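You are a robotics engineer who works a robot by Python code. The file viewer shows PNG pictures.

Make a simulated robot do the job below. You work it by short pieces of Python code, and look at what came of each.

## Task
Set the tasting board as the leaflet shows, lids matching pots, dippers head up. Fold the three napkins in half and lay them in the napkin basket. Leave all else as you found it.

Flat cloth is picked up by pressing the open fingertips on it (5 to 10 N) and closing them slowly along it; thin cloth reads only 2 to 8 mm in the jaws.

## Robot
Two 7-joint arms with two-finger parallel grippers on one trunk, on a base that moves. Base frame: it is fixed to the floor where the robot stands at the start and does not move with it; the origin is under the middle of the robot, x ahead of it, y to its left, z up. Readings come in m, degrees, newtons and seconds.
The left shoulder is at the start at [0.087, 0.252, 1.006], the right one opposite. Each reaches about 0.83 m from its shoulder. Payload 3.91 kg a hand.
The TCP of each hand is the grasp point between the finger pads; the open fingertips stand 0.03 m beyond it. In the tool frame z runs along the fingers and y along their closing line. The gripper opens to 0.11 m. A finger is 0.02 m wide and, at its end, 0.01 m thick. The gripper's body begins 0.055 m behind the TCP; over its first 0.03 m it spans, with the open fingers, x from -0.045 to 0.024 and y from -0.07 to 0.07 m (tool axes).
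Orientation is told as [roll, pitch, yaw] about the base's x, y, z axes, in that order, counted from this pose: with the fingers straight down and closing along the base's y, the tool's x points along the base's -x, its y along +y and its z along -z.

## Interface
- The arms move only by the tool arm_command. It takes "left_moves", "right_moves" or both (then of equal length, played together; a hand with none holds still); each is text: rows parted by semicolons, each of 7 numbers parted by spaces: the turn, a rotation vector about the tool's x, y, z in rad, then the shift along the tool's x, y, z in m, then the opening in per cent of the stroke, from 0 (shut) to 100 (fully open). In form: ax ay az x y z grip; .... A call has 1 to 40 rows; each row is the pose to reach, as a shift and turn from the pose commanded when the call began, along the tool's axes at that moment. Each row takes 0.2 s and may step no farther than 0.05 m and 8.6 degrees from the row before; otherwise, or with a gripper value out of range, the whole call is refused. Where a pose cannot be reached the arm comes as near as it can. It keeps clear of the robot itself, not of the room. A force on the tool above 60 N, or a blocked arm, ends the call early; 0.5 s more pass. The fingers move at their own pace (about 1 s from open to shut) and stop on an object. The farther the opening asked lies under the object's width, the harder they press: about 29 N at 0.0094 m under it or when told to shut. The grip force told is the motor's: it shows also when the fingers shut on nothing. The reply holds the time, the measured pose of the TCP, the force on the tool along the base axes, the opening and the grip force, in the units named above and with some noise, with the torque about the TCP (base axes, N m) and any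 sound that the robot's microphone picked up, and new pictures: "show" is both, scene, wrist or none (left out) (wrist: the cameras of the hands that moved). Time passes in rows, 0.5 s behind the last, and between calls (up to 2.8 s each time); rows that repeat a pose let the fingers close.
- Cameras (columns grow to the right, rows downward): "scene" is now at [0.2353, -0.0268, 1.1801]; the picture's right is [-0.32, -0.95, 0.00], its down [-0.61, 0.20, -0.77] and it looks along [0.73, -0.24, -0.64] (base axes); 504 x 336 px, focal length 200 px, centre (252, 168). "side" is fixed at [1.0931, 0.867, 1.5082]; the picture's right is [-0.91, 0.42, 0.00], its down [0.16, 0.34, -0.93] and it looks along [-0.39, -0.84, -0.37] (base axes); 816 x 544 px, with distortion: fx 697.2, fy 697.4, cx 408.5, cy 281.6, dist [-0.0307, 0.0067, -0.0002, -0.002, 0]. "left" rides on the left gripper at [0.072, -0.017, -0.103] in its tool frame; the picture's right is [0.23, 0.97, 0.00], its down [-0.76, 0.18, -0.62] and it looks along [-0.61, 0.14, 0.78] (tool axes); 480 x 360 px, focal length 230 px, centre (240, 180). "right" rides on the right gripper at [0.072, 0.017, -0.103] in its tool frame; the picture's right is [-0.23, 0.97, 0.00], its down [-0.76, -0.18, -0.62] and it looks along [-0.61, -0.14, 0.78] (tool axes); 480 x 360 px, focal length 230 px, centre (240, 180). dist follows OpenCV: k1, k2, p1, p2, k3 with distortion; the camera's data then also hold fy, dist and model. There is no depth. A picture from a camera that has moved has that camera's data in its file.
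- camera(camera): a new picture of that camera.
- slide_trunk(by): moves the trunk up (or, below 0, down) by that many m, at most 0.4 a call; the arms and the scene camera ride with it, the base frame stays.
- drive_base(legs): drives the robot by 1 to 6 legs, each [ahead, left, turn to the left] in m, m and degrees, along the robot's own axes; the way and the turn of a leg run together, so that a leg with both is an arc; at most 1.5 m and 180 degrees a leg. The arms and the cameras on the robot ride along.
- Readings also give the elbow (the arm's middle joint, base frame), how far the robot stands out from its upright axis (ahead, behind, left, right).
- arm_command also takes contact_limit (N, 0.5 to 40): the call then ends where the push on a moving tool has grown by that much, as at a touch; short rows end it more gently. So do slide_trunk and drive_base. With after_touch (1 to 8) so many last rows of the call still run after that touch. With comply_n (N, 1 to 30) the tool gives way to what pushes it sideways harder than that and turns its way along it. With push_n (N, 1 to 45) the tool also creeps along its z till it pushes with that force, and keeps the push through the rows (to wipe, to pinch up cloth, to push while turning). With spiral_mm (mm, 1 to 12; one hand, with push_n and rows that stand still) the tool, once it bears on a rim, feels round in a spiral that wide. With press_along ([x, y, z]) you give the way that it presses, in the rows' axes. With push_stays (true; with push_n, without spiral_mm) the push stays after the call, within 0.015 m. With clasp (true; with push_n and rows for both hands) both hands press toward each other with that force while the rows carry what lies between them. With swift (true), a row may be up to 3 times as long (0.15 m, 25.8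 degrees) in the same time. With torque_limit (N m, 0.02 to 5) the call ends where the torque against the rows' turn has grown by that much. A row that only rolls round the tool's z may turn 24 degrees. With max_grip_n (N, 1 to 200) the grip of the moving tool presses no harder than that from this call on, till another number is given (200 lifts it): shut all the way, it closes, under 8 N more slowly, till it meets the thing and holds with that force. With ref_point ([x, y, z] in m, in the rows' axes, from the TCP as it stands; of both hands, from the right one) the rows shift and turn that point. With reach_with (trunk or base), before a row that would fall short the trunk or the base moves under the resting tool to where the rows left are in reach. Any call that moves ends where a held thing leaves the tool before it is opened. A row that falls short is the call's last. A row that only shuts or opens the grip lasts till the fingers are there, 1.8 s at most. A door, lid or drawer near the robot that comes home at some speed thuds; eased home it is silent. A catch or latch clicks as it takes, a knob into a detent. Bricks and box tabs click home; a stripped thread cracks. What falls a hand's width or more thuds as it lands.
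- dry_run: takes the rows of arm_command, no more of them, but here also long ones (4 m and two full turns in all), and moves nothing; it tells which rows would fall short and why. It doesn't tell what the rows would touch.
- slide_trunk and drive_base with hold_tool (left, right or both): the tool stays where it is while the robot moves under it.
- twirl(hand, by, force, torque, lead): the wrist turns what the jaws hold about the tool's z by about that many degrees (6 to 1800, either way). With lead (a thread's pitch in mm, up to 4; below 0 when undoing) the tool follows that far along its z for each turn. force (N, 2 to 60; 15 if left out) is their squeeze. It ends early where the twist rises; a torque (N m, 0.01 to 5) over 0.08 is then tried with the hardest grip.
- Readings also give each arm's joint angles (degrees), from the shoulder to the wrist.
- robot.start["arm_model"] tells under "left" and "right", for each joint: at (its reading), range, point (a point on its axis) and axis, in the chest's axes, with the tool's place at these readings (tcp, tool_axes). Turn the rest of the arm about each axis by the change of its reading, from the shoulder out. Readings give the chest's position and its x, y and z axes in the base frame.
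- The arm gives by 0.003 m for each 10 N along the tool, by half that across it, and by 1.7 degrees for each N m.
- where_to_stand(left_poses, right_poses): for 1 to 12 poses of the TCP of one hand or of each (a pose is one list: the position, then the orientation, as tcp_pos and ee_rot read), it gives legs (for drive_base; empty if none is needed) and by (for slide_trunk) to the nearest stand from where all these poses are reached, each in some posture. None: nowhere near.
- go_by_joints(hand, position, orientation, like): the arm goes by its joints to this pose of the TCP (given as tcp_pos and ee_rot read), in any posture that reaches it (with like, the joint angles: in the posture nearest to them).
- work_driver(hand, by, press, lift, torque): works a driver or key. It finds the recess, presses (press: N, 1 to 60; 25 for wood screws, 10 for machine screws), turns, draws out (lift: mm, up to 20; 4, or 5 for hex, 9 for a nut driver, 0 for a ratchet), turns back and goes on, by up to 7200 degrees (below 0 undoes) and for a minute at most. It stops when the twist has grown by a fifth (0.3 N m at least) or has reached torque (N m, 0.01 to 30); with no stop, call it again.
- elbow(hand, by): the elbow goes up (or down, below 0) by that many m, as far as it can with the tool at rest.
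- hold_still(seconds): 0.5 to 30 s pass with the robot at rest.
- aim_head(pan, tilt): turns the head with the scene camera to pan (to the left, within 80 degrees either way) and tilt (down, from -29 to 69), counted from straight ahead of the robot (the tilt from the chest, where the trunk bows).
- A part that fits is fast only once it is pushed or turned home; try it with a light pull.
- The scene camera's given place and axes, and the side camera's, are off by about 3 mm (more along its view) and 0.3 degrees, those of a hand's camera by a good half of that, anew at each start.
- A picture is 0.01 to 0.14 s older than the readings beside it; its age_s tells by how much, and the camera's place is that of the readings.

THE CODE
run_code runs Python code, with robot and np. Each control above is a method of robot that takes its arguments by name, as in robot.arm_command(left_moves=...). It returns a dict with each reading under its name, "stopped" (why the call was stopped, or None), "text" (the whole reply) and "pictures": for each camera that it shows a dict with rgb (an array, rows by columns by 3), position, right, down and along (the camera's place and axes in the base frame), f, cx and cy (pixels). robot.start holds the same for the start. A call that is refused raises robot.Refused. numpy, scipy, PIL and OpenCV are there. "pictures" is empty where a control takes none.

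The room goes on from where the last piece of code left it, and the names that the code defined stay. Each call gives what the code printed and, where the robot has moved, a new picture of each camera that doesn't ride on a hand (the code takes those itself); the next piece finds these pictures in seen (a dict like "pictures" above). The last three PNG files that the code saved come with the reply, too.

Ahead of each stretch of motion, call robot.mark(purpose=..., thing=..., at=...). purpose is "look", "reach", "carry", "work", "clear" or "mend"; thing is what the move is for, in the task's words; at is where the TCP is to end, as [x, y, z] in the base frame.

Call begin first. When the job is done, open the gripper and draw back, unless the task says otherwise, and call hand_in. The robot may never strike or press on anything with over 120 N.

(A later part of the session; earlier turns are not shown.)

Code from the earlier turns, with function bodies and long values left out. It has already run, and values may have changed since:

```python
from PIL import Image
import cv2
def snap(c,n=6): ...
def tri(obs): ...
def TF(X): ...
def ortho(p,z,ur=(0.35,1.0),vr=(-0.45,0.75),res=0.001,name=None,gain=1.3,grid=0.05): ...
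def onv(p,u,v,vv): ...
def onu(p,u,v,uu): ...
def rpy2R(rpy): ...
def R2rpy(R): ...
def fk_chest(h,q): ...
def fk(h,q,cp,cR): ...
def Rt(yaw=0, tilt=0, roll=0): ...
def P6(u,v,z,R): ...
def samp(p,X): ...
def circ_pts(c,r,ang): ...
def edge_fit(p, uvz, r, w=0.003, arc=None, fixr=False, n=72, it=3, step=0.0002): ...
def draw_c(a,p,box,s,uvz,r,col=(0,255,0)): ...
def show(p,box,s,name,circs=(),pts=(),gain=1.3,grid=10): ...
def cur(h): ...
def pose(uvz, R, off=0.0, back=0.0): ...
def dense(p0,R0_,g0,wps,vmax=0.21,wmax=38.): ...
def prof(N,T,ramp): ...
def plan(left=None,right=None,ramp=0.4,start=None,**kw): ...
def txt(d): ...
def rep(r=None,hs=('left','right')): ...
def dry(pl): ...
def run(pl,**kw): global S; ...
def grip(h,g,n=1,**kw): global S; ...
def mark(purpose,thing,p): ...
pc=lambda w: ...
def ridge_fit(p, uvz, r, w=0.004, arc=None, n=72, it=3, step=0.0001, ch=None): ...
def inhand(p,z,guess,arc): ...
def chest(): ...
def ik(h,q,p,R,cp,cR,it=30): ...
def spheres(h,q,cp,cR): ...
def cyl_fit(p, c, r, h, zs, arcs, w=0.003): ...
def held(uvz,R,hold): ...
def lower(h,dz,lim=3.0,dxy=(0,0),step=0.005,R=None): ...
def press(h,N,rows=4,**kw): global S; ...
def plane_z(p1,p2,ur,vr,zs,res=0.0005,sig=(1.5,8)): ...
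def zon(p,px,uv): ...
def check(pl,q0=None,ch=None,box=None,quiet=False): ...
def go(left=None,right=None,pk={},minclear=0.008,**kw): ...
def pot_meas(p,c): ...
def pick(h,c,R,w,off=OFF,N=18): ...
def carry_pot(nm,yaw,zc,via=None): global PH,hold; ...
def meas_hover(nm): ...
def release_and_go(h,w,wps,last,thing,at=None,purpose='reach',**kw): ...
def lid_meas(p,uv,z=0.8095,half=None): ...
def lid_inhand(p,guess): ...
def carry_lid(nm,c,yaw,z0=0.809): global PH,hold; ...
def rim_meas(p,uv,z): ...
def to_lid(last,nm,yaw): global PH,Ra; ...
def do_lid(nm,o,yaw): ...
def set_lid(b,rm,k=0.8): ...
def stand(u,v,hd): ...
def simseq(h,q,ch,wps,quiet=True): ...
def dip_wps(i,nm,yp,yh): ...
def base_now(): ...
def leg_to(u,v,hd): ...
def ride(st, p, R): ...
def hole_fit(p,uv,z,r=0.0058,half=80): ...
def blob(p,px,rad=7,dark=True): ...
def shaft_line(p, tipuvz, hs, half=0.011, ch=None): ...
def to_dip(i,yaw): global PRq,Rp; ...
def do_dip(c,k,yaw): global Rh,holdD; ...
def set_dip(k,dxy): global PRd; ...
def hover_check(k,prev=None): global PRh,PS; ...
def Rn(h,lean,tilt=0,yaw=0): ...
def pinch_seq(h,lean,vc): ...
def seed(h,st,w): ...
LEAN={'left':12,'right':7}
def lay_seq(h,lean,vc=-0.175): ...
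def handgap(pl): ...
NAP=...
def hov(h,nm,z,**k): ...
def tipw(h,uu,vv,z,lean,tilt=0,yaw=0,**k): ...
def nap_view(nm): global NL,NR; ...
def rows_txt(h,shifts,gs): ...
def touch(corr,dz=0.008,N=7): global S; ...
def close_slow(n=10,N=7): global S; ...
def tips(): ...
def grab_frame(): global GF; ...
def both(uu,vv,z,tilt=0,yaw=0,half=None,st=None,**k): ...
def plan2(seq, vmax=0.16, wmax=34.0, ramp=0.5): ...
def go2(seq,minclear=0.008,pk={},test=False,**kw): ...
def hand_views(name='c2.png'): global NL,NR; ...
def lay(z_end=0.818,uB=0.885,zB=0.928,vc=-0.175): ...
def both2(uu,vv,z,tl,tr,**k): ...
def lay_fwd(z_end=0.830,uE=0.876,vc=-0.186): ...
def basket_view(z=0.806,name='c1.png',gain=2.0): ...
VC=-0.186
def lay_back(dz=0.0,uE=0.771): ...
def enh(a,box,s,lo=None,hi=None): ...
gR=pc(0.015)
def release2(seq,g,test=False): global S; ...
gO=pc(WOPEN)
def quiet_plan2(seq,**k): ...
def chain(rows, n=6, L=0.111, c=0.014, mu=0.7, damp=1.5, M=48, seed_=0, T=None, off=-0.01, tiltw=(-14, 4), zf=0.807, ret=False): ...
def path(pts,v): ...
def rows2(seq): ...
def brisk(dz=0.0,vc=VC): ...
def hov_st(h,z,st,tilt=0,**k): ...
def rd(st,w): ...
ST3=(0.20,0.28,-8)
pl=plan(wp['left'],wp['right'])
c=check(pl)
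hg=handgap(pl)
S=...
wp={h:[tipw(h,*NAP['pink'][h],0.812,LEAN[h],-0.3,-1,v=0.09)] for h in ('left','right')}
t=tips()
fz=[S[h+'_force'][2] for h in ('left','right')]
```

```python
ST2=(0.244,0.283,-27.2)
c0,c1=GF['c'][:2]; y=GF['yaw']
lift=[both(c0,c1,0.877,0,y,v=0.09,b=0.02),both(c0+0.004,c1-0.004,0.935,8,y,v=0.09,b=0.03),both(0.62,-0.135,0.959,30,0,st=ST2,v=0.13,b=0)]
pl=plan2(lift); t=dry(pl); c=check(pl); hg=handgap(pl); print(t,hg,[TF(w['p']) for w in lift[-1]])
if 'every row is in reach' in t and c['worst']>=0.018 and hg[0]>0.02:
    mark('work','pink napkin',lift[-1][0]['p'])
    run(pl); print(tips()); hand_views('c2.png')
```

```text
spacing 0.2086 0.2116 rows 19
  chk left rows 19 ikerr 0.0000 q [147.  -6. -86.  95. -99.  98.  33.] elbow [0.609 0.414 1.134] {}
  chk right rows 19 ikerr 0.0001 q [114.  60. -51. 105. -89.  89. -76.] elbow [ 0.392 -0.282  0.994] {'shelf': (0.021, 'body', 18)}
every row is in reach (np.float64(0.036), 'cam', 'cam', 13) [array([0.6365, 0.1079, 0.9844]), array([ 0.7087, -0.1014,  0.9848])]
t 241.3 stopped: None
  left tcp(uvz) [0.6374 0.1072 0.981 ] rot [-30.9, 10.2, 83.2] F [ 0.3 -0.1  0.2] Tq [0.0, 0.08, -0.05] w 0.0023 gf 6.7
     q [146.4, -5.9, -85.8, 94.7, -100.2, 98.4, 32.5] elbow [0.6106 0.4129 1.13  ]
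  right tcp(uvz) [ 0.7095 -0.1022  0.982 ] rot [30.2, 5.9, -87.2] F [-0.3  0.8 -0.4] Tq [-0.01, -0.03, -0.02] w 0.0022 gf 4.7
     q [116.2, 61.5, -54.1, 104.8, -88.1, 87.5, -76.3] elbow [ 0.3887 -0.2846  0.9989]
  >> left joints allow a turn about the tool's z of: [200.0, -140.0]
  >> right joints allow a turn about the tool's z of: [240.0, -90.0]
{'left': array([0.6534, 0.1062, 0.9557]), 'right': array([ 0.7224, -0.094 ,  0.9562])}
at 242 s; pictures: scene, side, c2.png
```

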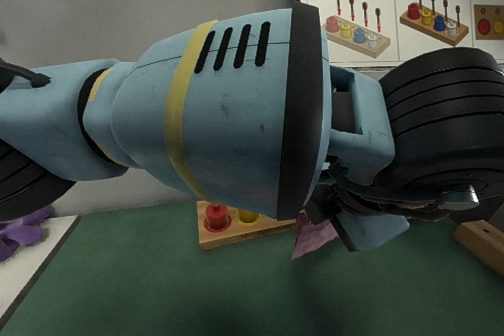

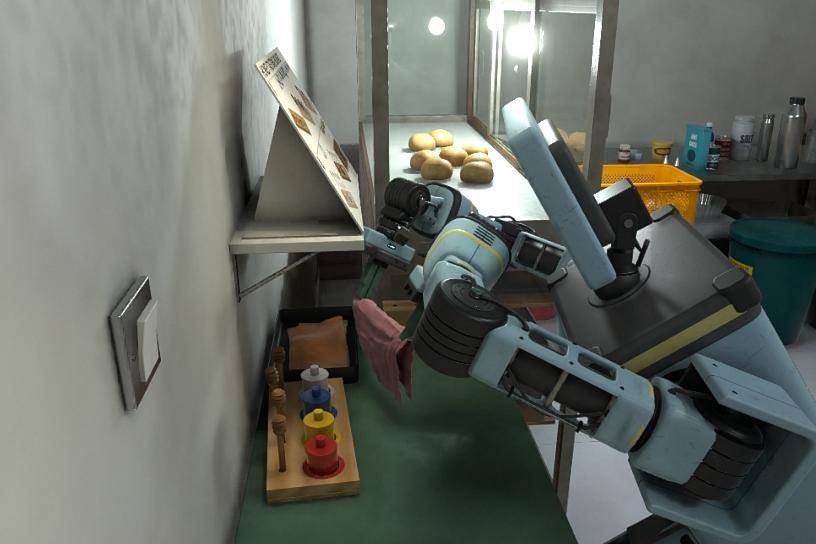

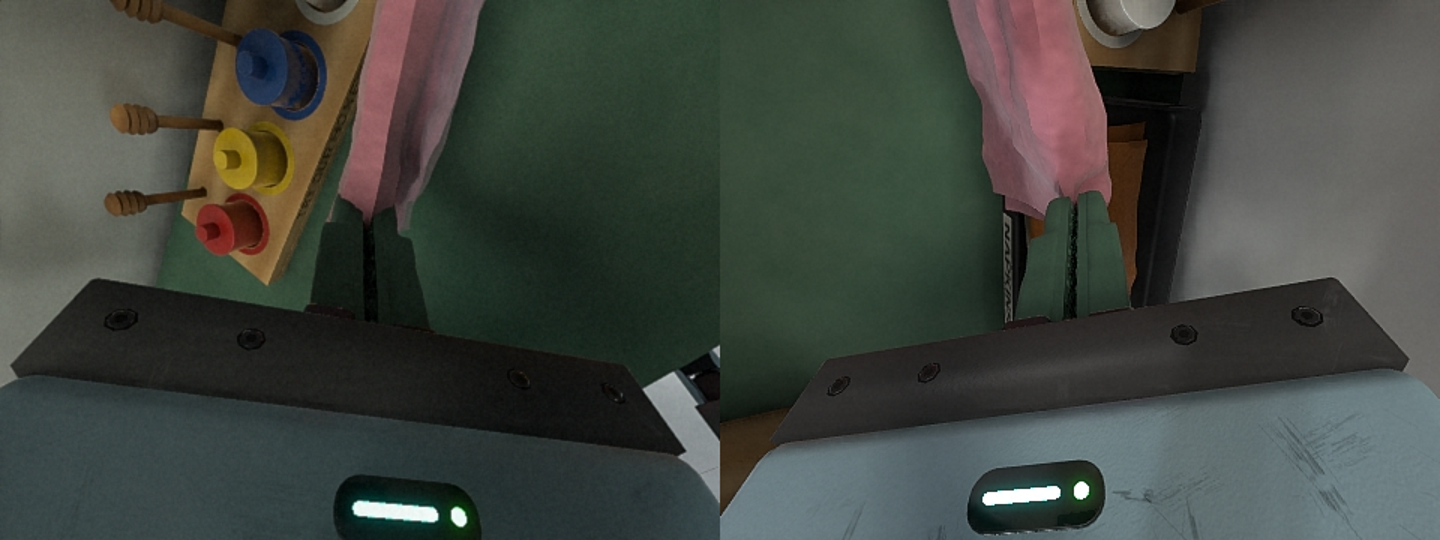

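```python
mark('carry','pink napkin',both(0.770,VC,0.826,17)[0]['p'])
S=robot.drive_base(legs=[leg_to(0.242,0.285,-27.2)]); rep(); print(base_now(),tips())
NL=snap('left',6);NR=snap('right',6); SD=snap('side',6); SC=snap('scene',6)
a=ortho(NL,0.811,(0.72,0.92),(-0.17,-0.01),0.00025,gain=1.8,grid=0.02); b=ortho(NR,0.811,(0.72,0.92),(-0.35,-0.19),0.00025,gain=1.8,grid=0.02)
Image.fromarray(np.hstack([a,b[:a.shape[0]]])).save('c1.png')
Image.fromarray(np.hstack([enh(SD['rgb'],(390,330,440,385),14),enh(SC['rgb'],(275,215,325,270),14)])).save('c2.png')
Image.fromarray(np.hstack([NL['rgb'],NR['rgb']])).resize((1440,540)).save('c3.png')
```

```text
t 243.2 stopped: None
  left tcp(uvz) [ 0.6023 -0.0226  0.9813] rot [-30.9, 10.3, 63.7] F [ 0.4 -0.4  0.3] Tq [0.05, 0.07, -0.03] w 0.0023 gf 6.6
     q [146.4, -5.8, -85.8, 94.8, -100.3, 98.4, 32.6] elbow [0.6792 0.2739 1.13  ]
  right tcp(uvz) [ 0.6013 -0.2441  0.9812] rot [30.2, 5.9, -106.6] F [ 0.1  0.5 -0.4] Tq [0.01, -0.02, 0.0] w 0.0022 gf 4.0
     q [116.2, 61.5, -54.1, 105.0, -88.2, 87.4, -76.2] elbow [ 0.2383 -0.3099  0.999 ]
[  0.2479   0.2844 -27.1   ] {'left': array([ 0.617 , -0.0289,  0.956 ]), 'right': array([ 0.6162, -0.2406,  0.9554])}
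at 244 s; pictures: scene, side, c1.png, c2.png, c3.png
```

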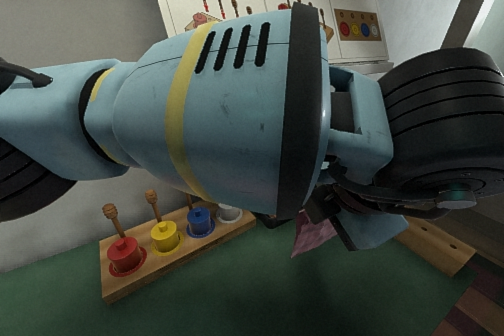

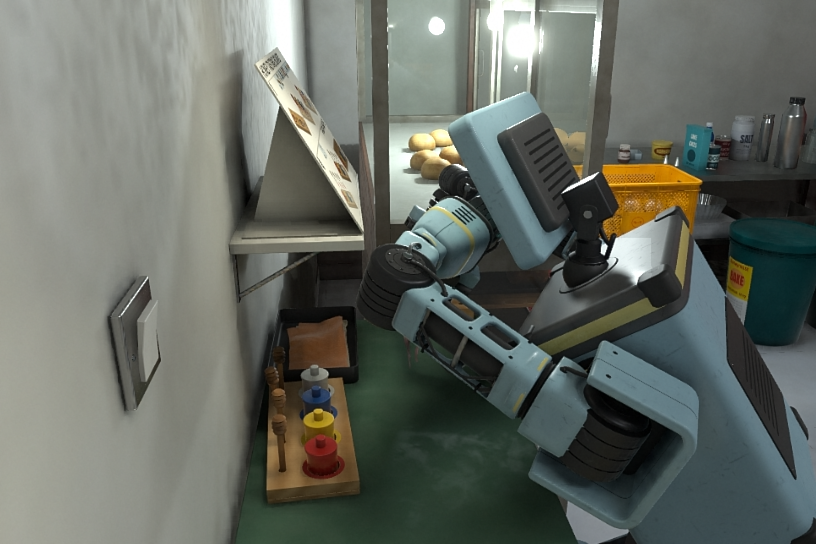

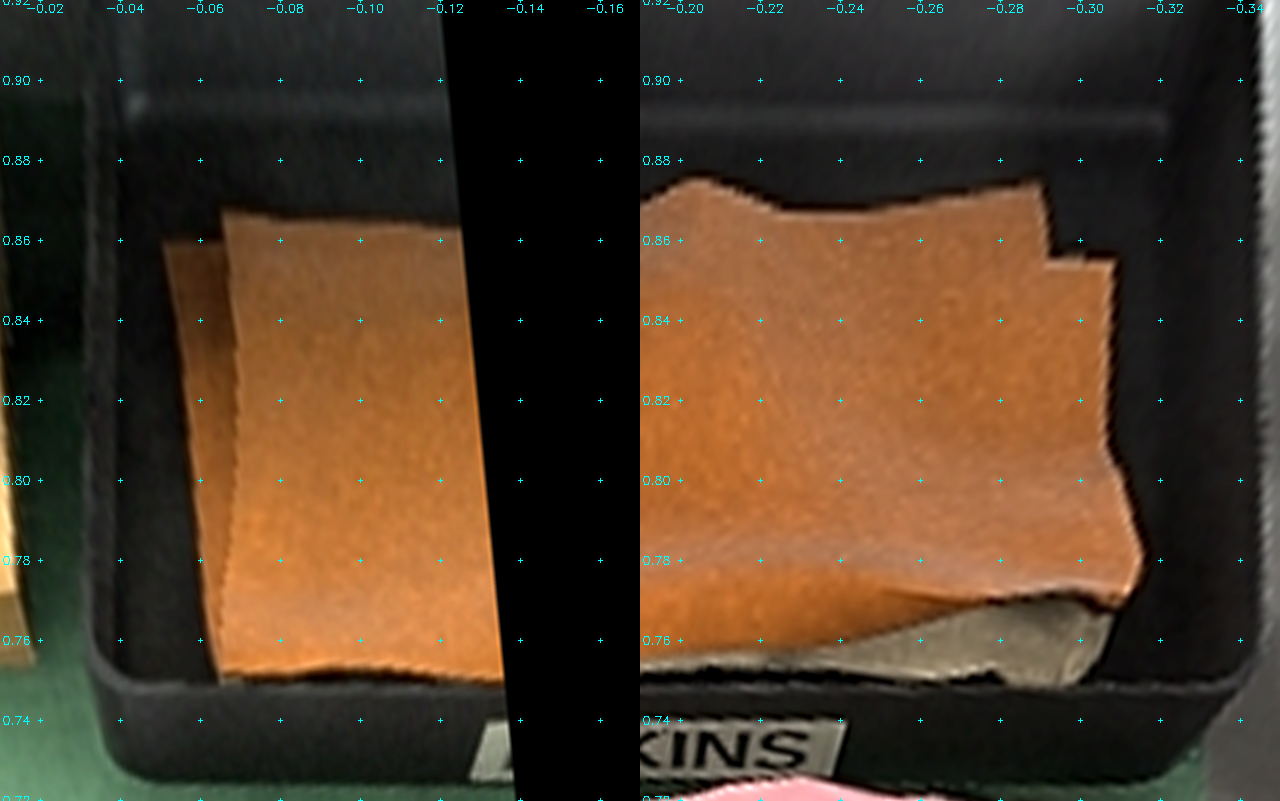

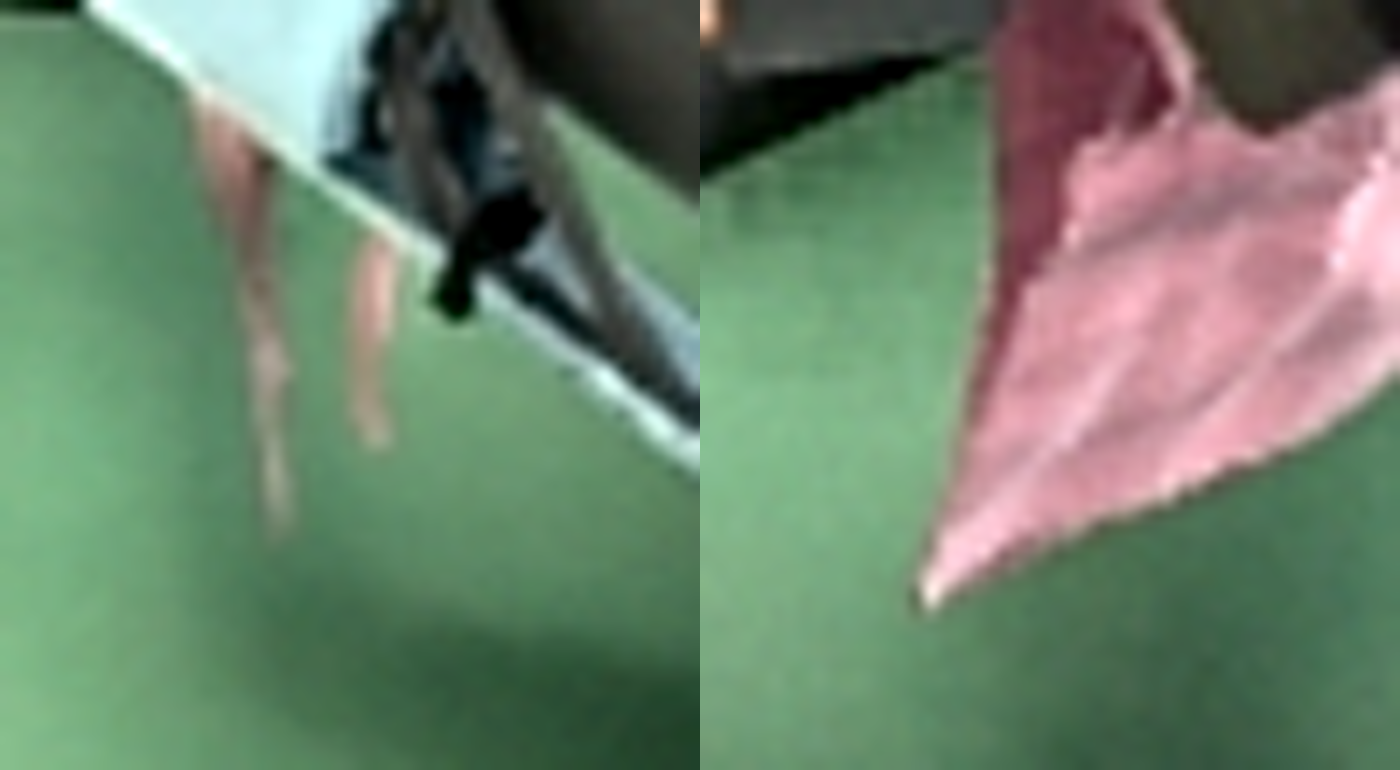

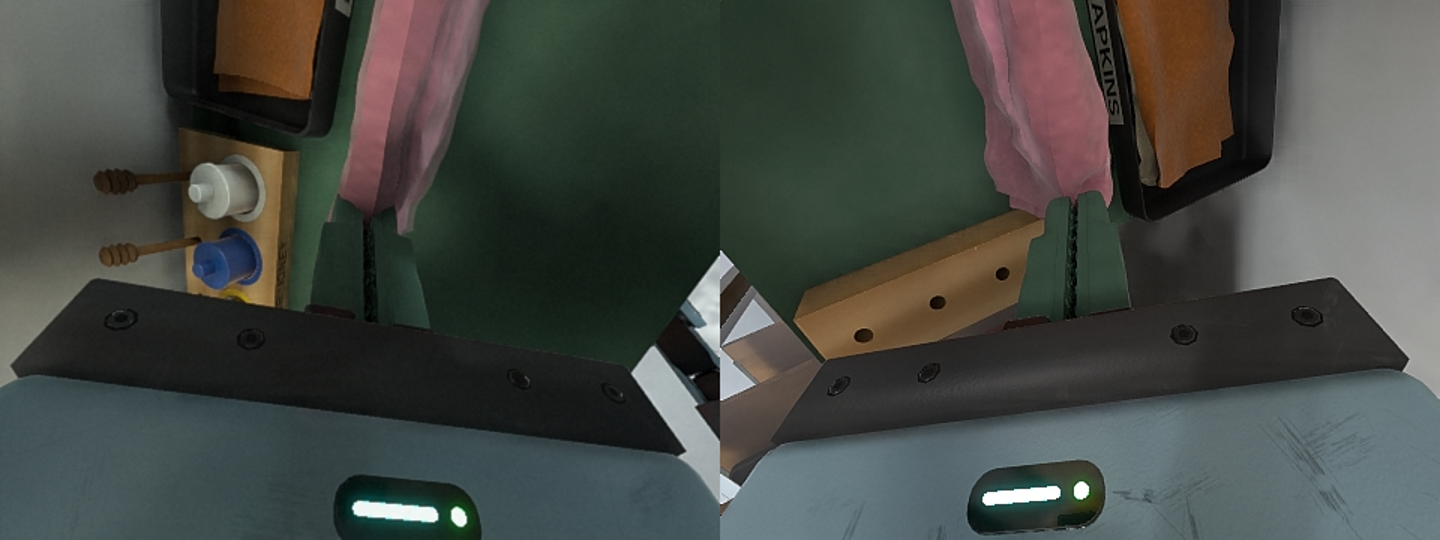

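```python
r=tri([(SD,417.1,362),(SC,291.4,258.4)]); print('nearL',TF(r[0]),r[1],'farL',TF(onv(SD,410,368.6,-0.015)))
S=robot.elbow(hand='left',by=-0.065); rep(S,('left',))
carry=[both2(0.745,VC+0.008,0.967,58,48,b=0.05,v=0.11),both2(0.83,VC,0.949,62,55,b=0.04,v=0.09),both2(0.885,VC,0.937,58,58,v=0.06,b=0)]
pl=plan2(carry); t=dry(pl); c=check(pl); print(t,handgap(pl))
if 'every row is in reach' in t and c['worst']>=0.017:
    run(pl); print(tips()); hand_views('c2.png')
    SD=snap('side',4); Image.fromarray(enh(SD['rgb'],(250,230,410,400),6)).save('c1.png')
```

```text
nearL [ 0.6171 -0.0029  0.8627] [0.0016, 0.0016] farL [ 0.6285 -0.015   0.8409]
t 244.9 stopped: None
  left tcp(uvz) [ 0.6018 -0.0228  0.9817] rot [-30.8, 10.3, 63.8] F [ 0.3 -0.8 -0.2] Tq [0.05, 0.02, -0.01] w 0.0023 gf 6.6
     q [134.1, -8.0, -74.5, 94.8, -112.7, 111.4, 28.7] elbow [0.6876 0.2568 1.066 ]
  spacing 0.2116 0.2118 rows 19
  chk left rows 19 ikerr 0.0000 q [ 134.   -4.  -96.   65. -137.   81.    5.] elbow [0.703 0.274 1.058] {'shelf': (0.027, 'fore', 15), 'brk': (0.025, 'fore', 18)}
  chk right rows 19 ikerr 0.0000 q [ 115.   28.  -53.   52.  -98.   53. -109.] elbow [ 0.414 -0.237  0.971] {'cab': (0.019, 'wrist', 14), 'shelf': (0.033, 'body', 8), 'brk': (0.019, 'body', 18)}
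every row is in reach (np.float64(0.039), 'cam', 'cam', 18)
t 249.0 stopped: None
  left tcp(uvz) [ 0.8604 -0.0743  0.9528] rot [-58.7, 6.2, 59.9] F [-0.1 -0.4  0.2] Tq [0.06, 0.04, -0.02] w 0.0023 gf 6.5
     q [139.1, -4.8, -104.2, 65.1, -130.6, 77.6, 8.7] elbow [0.6969 0.2729 1.082 ]
  right tcp(uvz) [ 0.86   -0.2948  0.9527] rot [58.1, 3.7, -103.7] F [-0.1  0.4 -0.5] Tq [-0.01, -0.08, 0.0] w 0.0022 gf 4.5
     q [114.4, 27.8, -52.6, 52.0, -98.2, 53.4, -108.6] elbow [ 0.4148 -0.2361  0.971 ]
  >> left joints allow a turn about the tool's z of: [160.0, -180.0]
  >> right joints allow a turn about the tool's z of: [280.0, -60.0]
{'left': array([ 0.8853, -0.0806,  0.9373]), 'right': array([ 0.8852, -0.2911,  0.9369])}
at 250 s; pictures: scene, side, c2.png, c1.png
```

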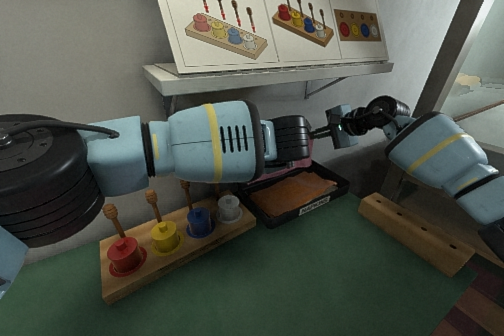

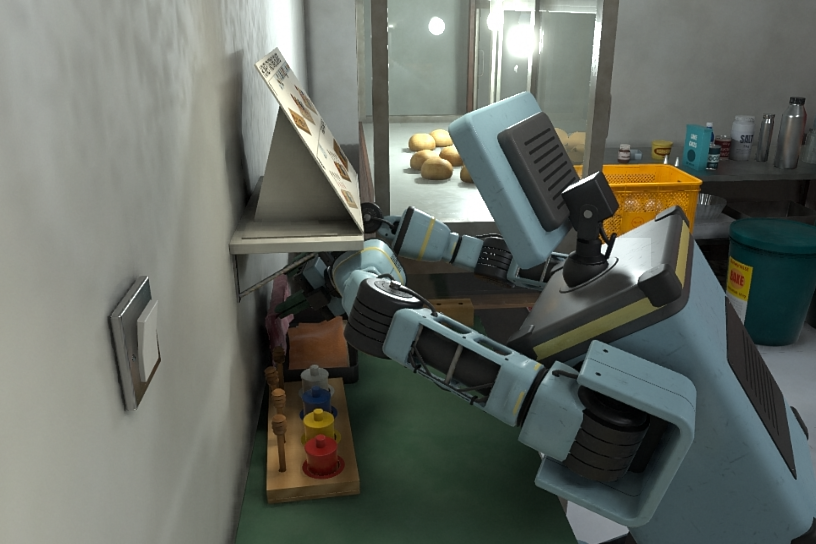

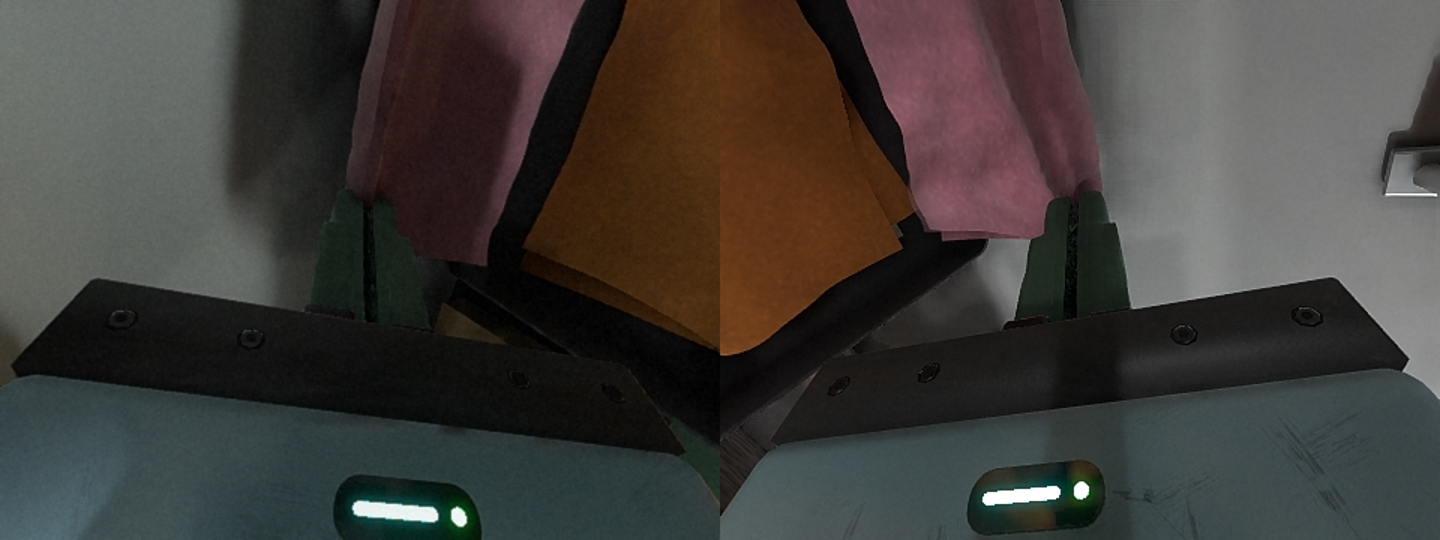

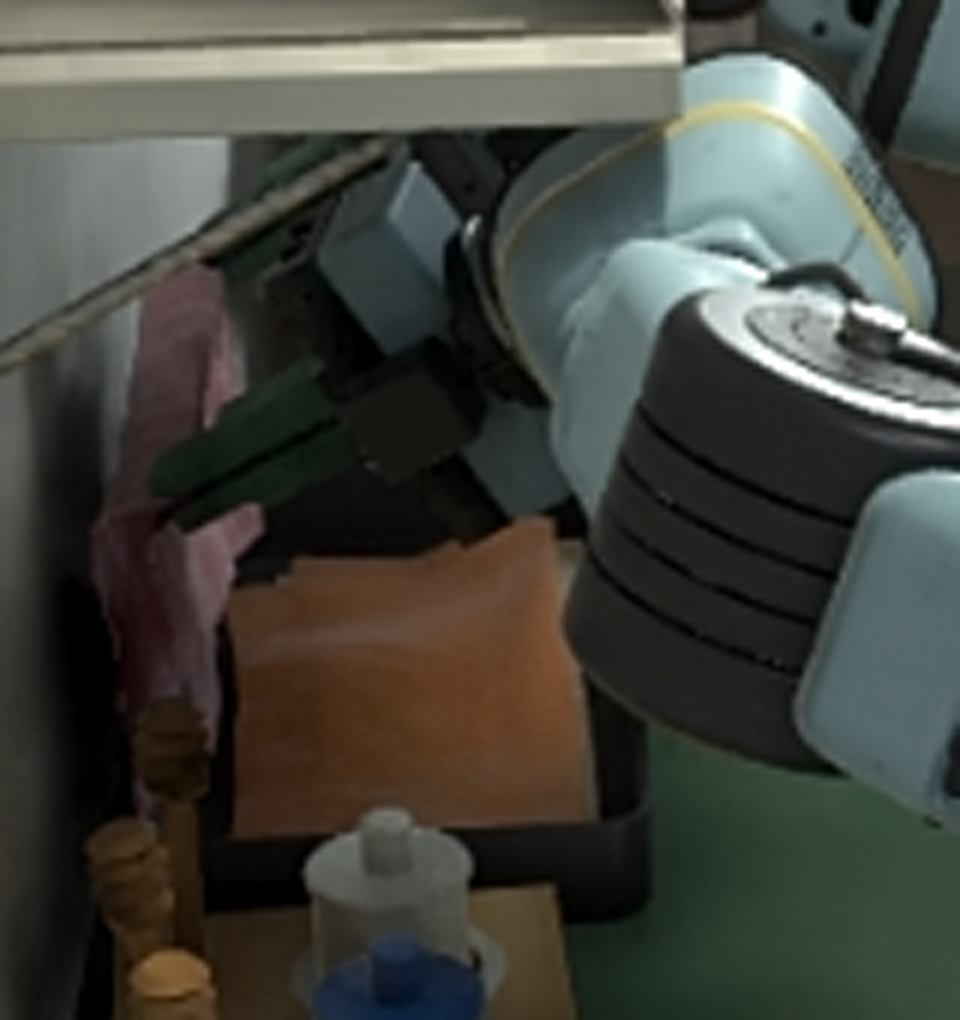

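```python
seq=[both(u,VC,z,t) for u,z,t in [(0.853,0.902,50.2),(0.821,0.868,42.0),(0.793,0.845,33.8),(0.776,0.832,25.6),(0.773,0.829,18.0)]]
pl=rows2(seq); t=dry(pl); c=check(pl); print(t)
if 'every row is in reach' in t and c['worst']>=0.012:
    run(pl); print(tips()); hand_views('c2.png'); basket_view(0.815,'c1.png',gain=1.6)
```

```text
left steps [0.0438 0.0425 0.032  0.0173 0.0017] [8.  8.2 8.2 8.2 7.6]
right steps [0.0435 0.0424 0.032  0.0172 0.0017] [7.7 8.2 8.2 8.2 7.6]
  chk left rows 5 ikerr 0.0000 q [ 128.   -4.  -90.   65. -106.   81.    5.] elbow [0.707 0.274 1.028] {'shelf': (0.029, 'fore', 0), 'brk': (0.032, 'fore', 0), 'pots': (0.042, 'body', 4), 'rimN': (0.046, 'body', 1), 'rimL': (0.046, 'body', 1), 'dippers': (0.046, 'body', 4)}
  chk right rows 5 ikerr 0.0001 q [ 118.   29.  -65.   50.  -99.   85. -100.] elbow [ 0.412 -0.239  0.983] {'cab': (0.019, 'wrist', 4), 'brk': (0.049, 'body', 0), 'rimN': (0.049, 'body', 1), 'rimR': (0.049, 'body', 1), 'rack': (0.032, 'body', 3)}
every row is in reach
t 251.1 stopped: None
  left tcp(uvz) [ 0.7632 -0.0745  0.8571] rot [-18.3, 11.4, 66.8] F [ 0.2 -0.6  0.1] Tq [0.04, 0.01, -0.03] w 0.0023 gf 6.4
     q [128.0, -3.7, -89.9, 64.6, -106.4, 80.9, 5.4] elbow [0.7064 0.2729 1.0261]
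  right tcp(uvz) [ 0.7633 -0.2958  0.8565] rot [18.4, 6.8, -107.8] F [ 0.2  0.3 -0.3] Tq [0.03, -0.02, 0.01] w 0.0022 gf 5.1
     q [117.5, 29.3, -64.7, 50.4, -99.2, 85.1, -100.0] elbow [ 0.4108 -0.2393  0.9821]
  >> left joints allow a turn about the tool's z of: [170.0, -170.0]
  >> right joints allow a turn about the tool's z of: [270.0, -70.0]
{'left': array([ 0.7722, -0.0807,  0.8292]), 'right': array([ 0.7726, -0.2921,  0.8282])}
at 251 s; pictures: scene, side, c2.png, c1.png
```

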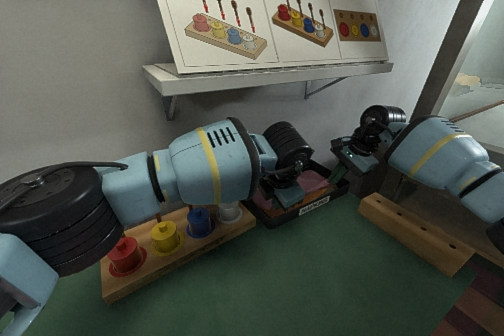

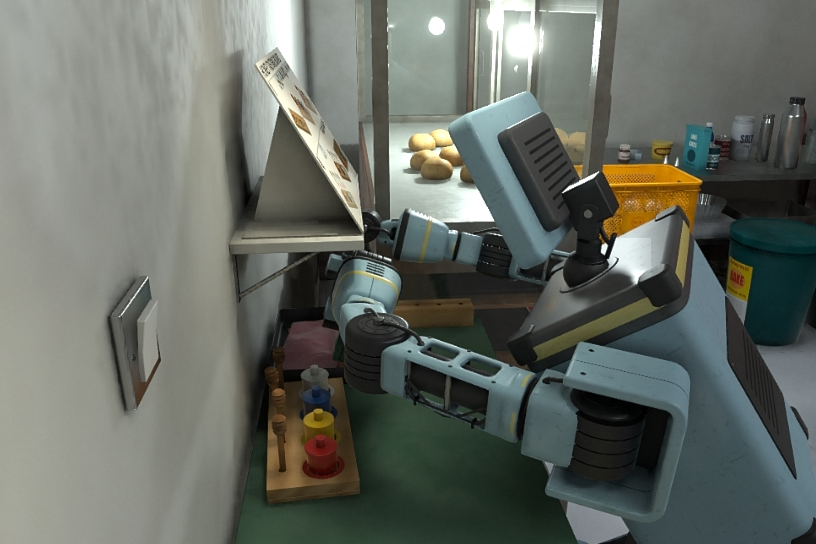

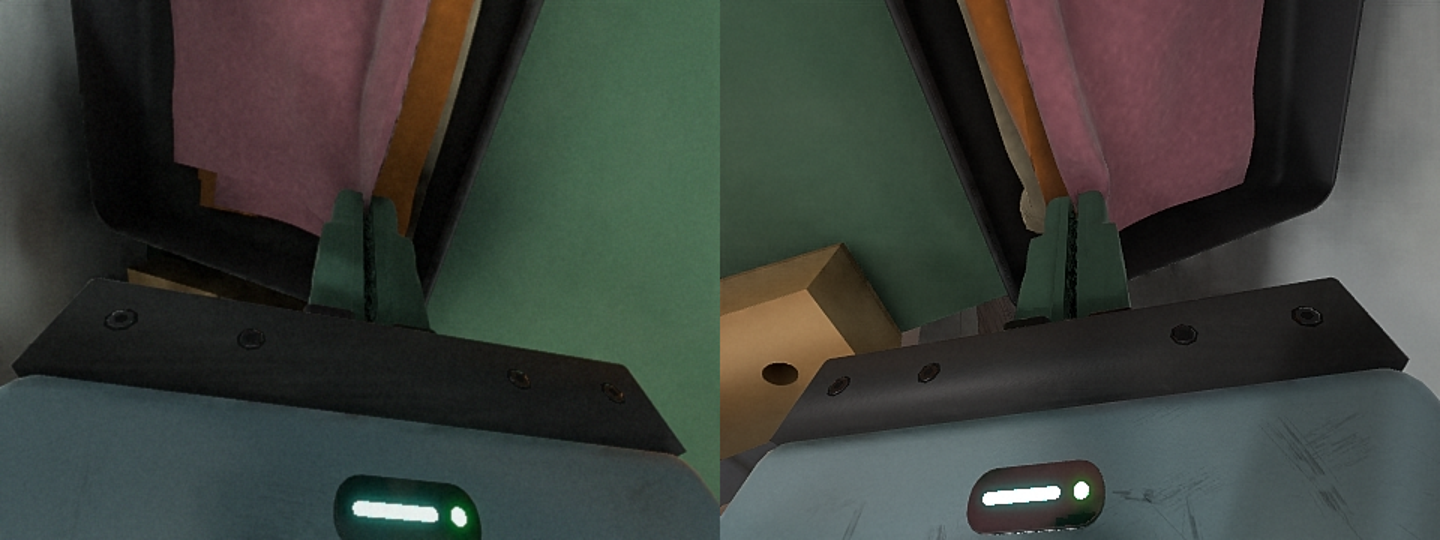

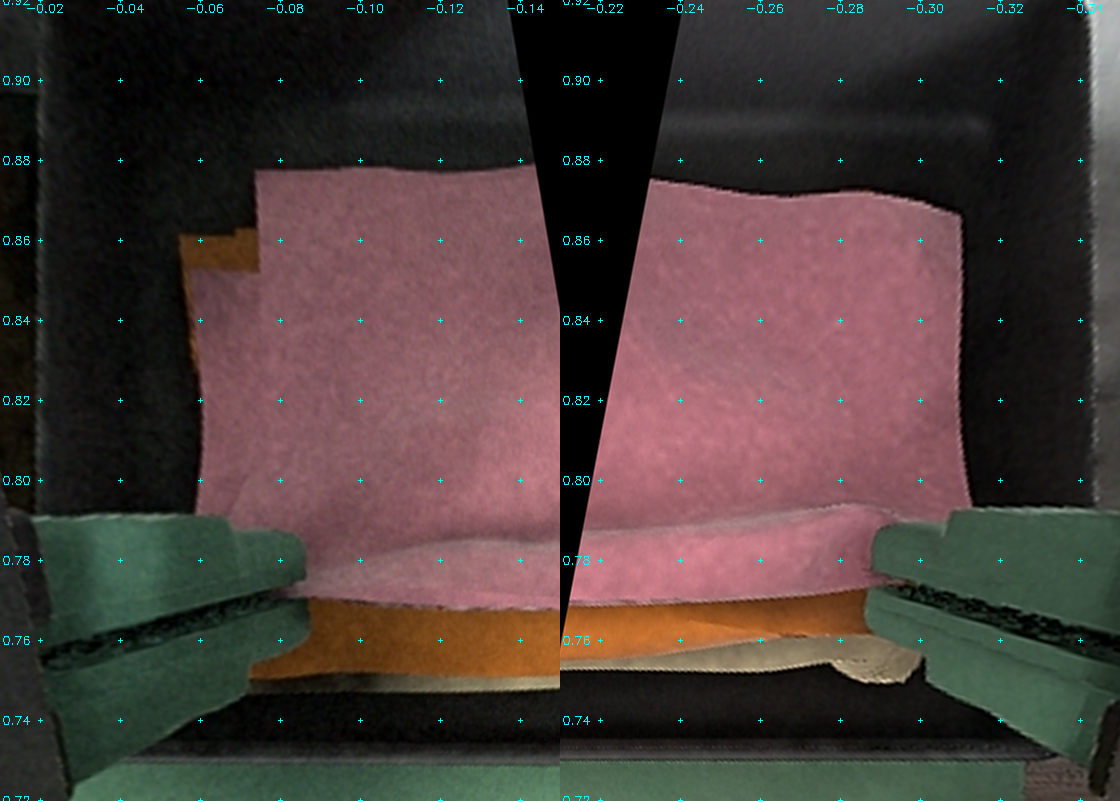

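```python
t=tips()
sq=[[tipw('left',0.768,t['left'][1],0.827,12,17),tipw('right',0.771,t['right'][1],0.828,7,17.5)],[tipw('left',0.764,t['left'][1],0.826,12,16),tipw('right',0.770,t['right'][1],0.828,7,17)]]
pl=rows2(sq); check(pl); run(pl)
gF=pc(0.08)
rel=[both(0.763,VC,0.858,20,g=gR,v=0.07,b=0.015),both(0.735,VC,0.882,25,g=pc(0.025),v=0.10,b=0.03),both(0.63,-0.135,0.925,26,g=gF,v=0.13,b=0)]
mark('clear','pink napkin',rel[-1][0]['p'])
release2(rel,gR)
NL=snap('left',6);NR=snap('right',6)
a=ortho(NL,0.815,(0.72,0.92),(-0.17,-0.01),0.00025,gain=1.8,grid=0.02); b=ortho(NR,0.815,(0.72,0.92),(-0.35,-0.19),0.00025,gain=1.8,grid=0.02)
Image.fromarray(np.hstack([a,b[:a.shape[0]]])).save('c1.png')
Image.fromarray(np.hstack([NL['rgb'],NR['rgb']])).resize((1440,540)).save('c2.png')
SD=snap('side',6); Image.fromarray(enh(SD['rgb'],(240,290,400,510),5)).save('c3.png')
```

```text
left steps [0.0043 0.0036] [1. 1.]
right steps [0.0013 0.0008] [0.8 0.5]
  chk left rows 2 ikerr 0.0000 q [ 127.   -4.  -89.   65. -105.   81.    5.] elbow [0.707 0.273 1.024] {'brk': (0.047, 'fore', 0), 'pots': (0.043, 'body', 0), 'dippers': (0.048, 'body', 0)}
  chk right rows 2 ikerr 0.0000 q [ 118.   29.  -65.   50.  -99.   86. -100.] elbow [ 0.413 -0.239  0.984] {'cab': (0.019, 'wrist', 1), 'rack': (0.042, 'body', 0)}
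t 252.1 stopped: None
  left tcp(uvz) [ 0.7566 -0.0742  0.8539] rot [-16.3, 11.6, 66.7] F [ 0.3 -0.6  0.2] Tq [0.04, 0.03, -0.03] w 0.0023 gf 5.9
     q [127.4, -3.6, -89.2, 64.9, -105.2, 81.0, 5.0] elbow [0.7069 0.2744 1.0231]
  right tcp(uvz) [ 0.7624 -0.2956  0.8571] rot [17.2, 6.4, -107.5] F [0.  0.5 0.1] Tq [0.01, -0.02, 0.0] w 0.0022 gf 4.5
     q [118.0, 28.8, -65.2, 49.5, -99.4, 86.1, -100.5] elbow [ 0.4136 -0.2384  0.9842]
  >> left joints allow a turn about the tool's z of: [170.0, -170.0]
  >> right joints allow a turn about the tool's z of: [270.0, -70.0]
  spacing 0.2116 0.2117 rows 12
  chk left rows 12 ikerr 0.0001 q [ 140.   -4.  -85.   95. -103.   98.   32.] elbow [0.697 0.279 1.096] {'brk': (0.032, 'fore', 3), 'pots': (0.044, 'body', 0), 'dippers': (0.049, 'body', 0), 'shelf': (0.019, 'fore', 5)}
  chk right rows 12 ikerr 0.0001 q [114.  58. -56. 101. -90.  89. -77.] elbow [ 0.258 -0.307  0.99 ] {'cab': (0.019, 'wrist', 3), 'rack': (0.045, 'body', 0), 'shelf': (0.04, 'wrist', 3)}
t 255.6 stopped: None
  left tcp(uvz) [ 0.6167 -0.0229  0.9508] rot [-26.4, 11.0, 65.0] F [ 0.3 -0.2  0.3] Tq [0.07, 0.04, -0.01] w 0.0804 gf 0.0
     q [140.4, -3.6, -85.6, 95.2, -102.7, 96.8, 32.0] elbow [0.6966 0.2791 1.0989]
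  right tcp(uvz) [ 0.6163 -0.2454  0.9522] rot [25.9, 6.5, -106.6] F [ 0.2  0.3 -0.4] Tq [0.0, 0.0, -0.02] w 0.0806 gf 0.0
     q [114.0, 57.9, -55.3, 101.2, -90.2, 89.2, -77.4] elbow [ 0.2586 -0.3068  0.9892]
  >> left joints allow a turn about the tool's z of: [200.0, -140.0]
  >> right joints allow a turn about the tool's z of: [250.0, -90.0]
at 256 s; pictures: scene, side, c1.png, c2.png, c3.png
```

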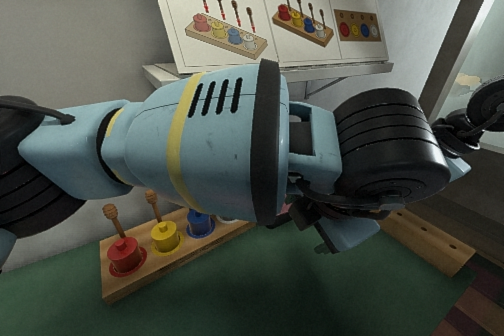

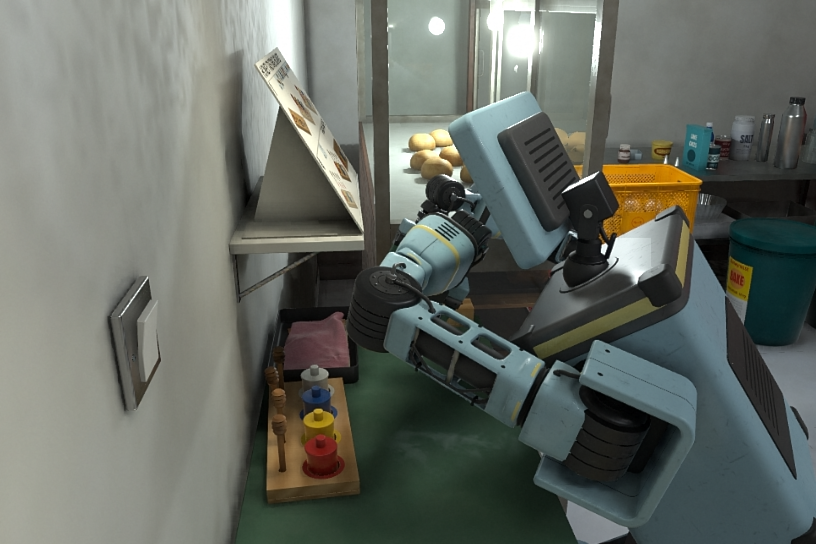

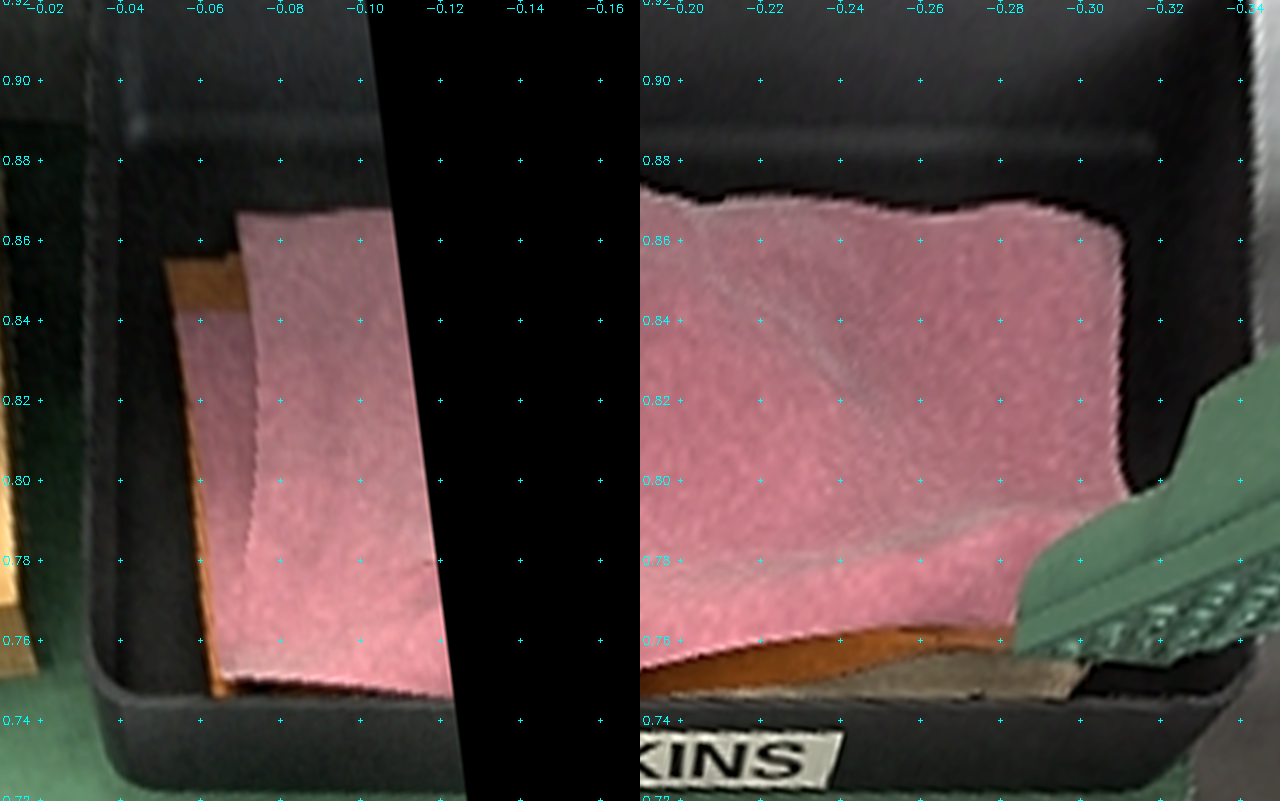

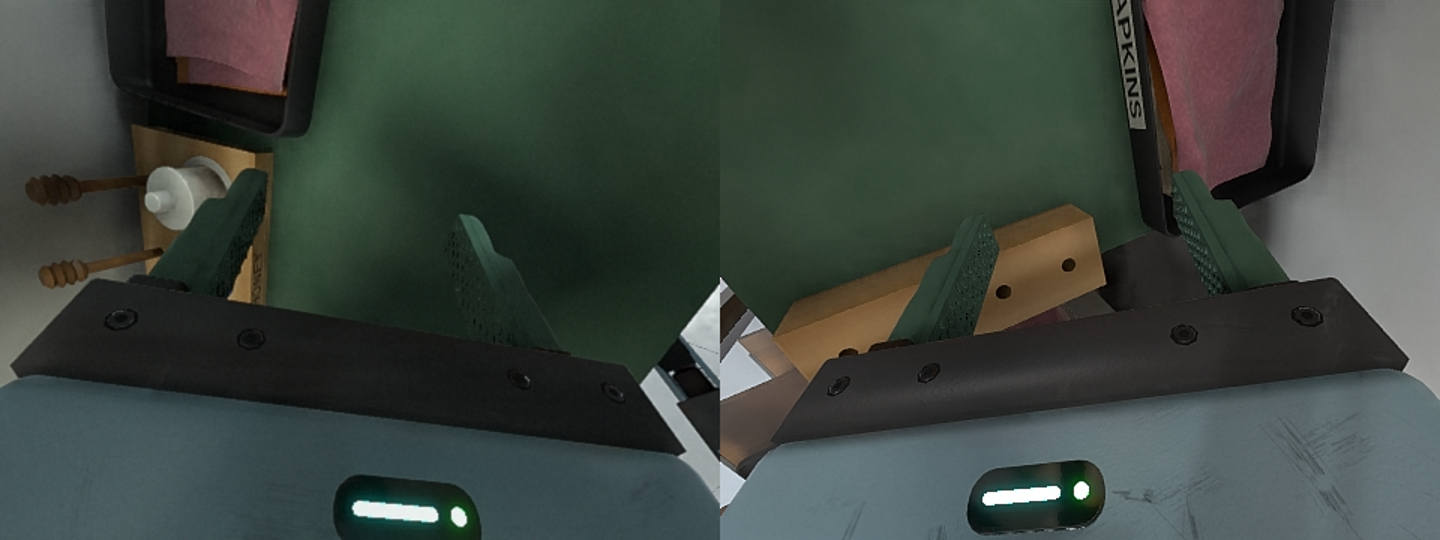

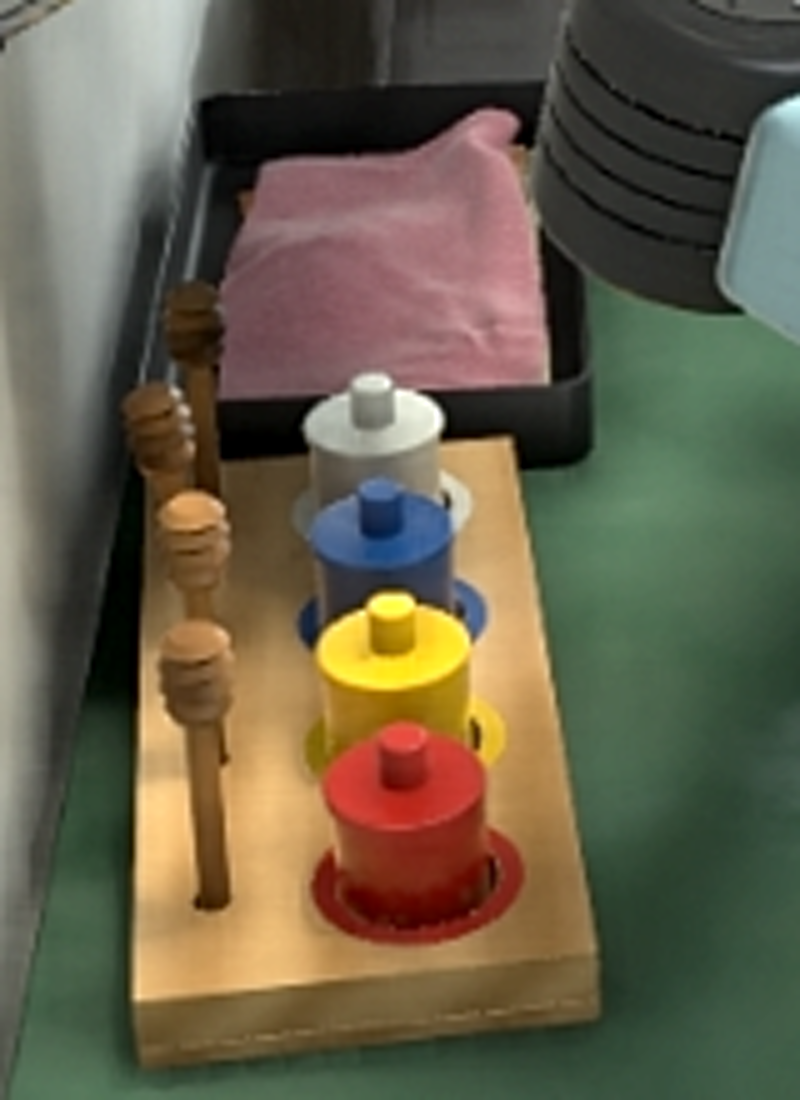

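```python
for vv in (-0.29,-0.30,-0.31): print('top corner',TF(onv(SD,339,312,vv)))
s0=robot.start['pictures']['side']['rgb']
Image.fromarray(np.hstack([cv2.resize(s0[30:544,100:620],None,fx=1.5,fy=1.5),cv2.resize(SD['rgb'][30:544,100:620],None,fx=1.5,fy=1.5)])).save('c1.png')
Image.fromarray(np.hstack([enh(s0,(260,295,370,395),7),enh(SD['rgb'],(260,295,370,395),7)])).save('c2.png')
```

```text
top corner [ 0.7682 -0.29    0.8441]
top corner [ 0.7684 -0.3     0.8396]
top corner [ 0.7686 -0.31    0.8351]
at 256 s; pictures: c1.png, c2.png
```

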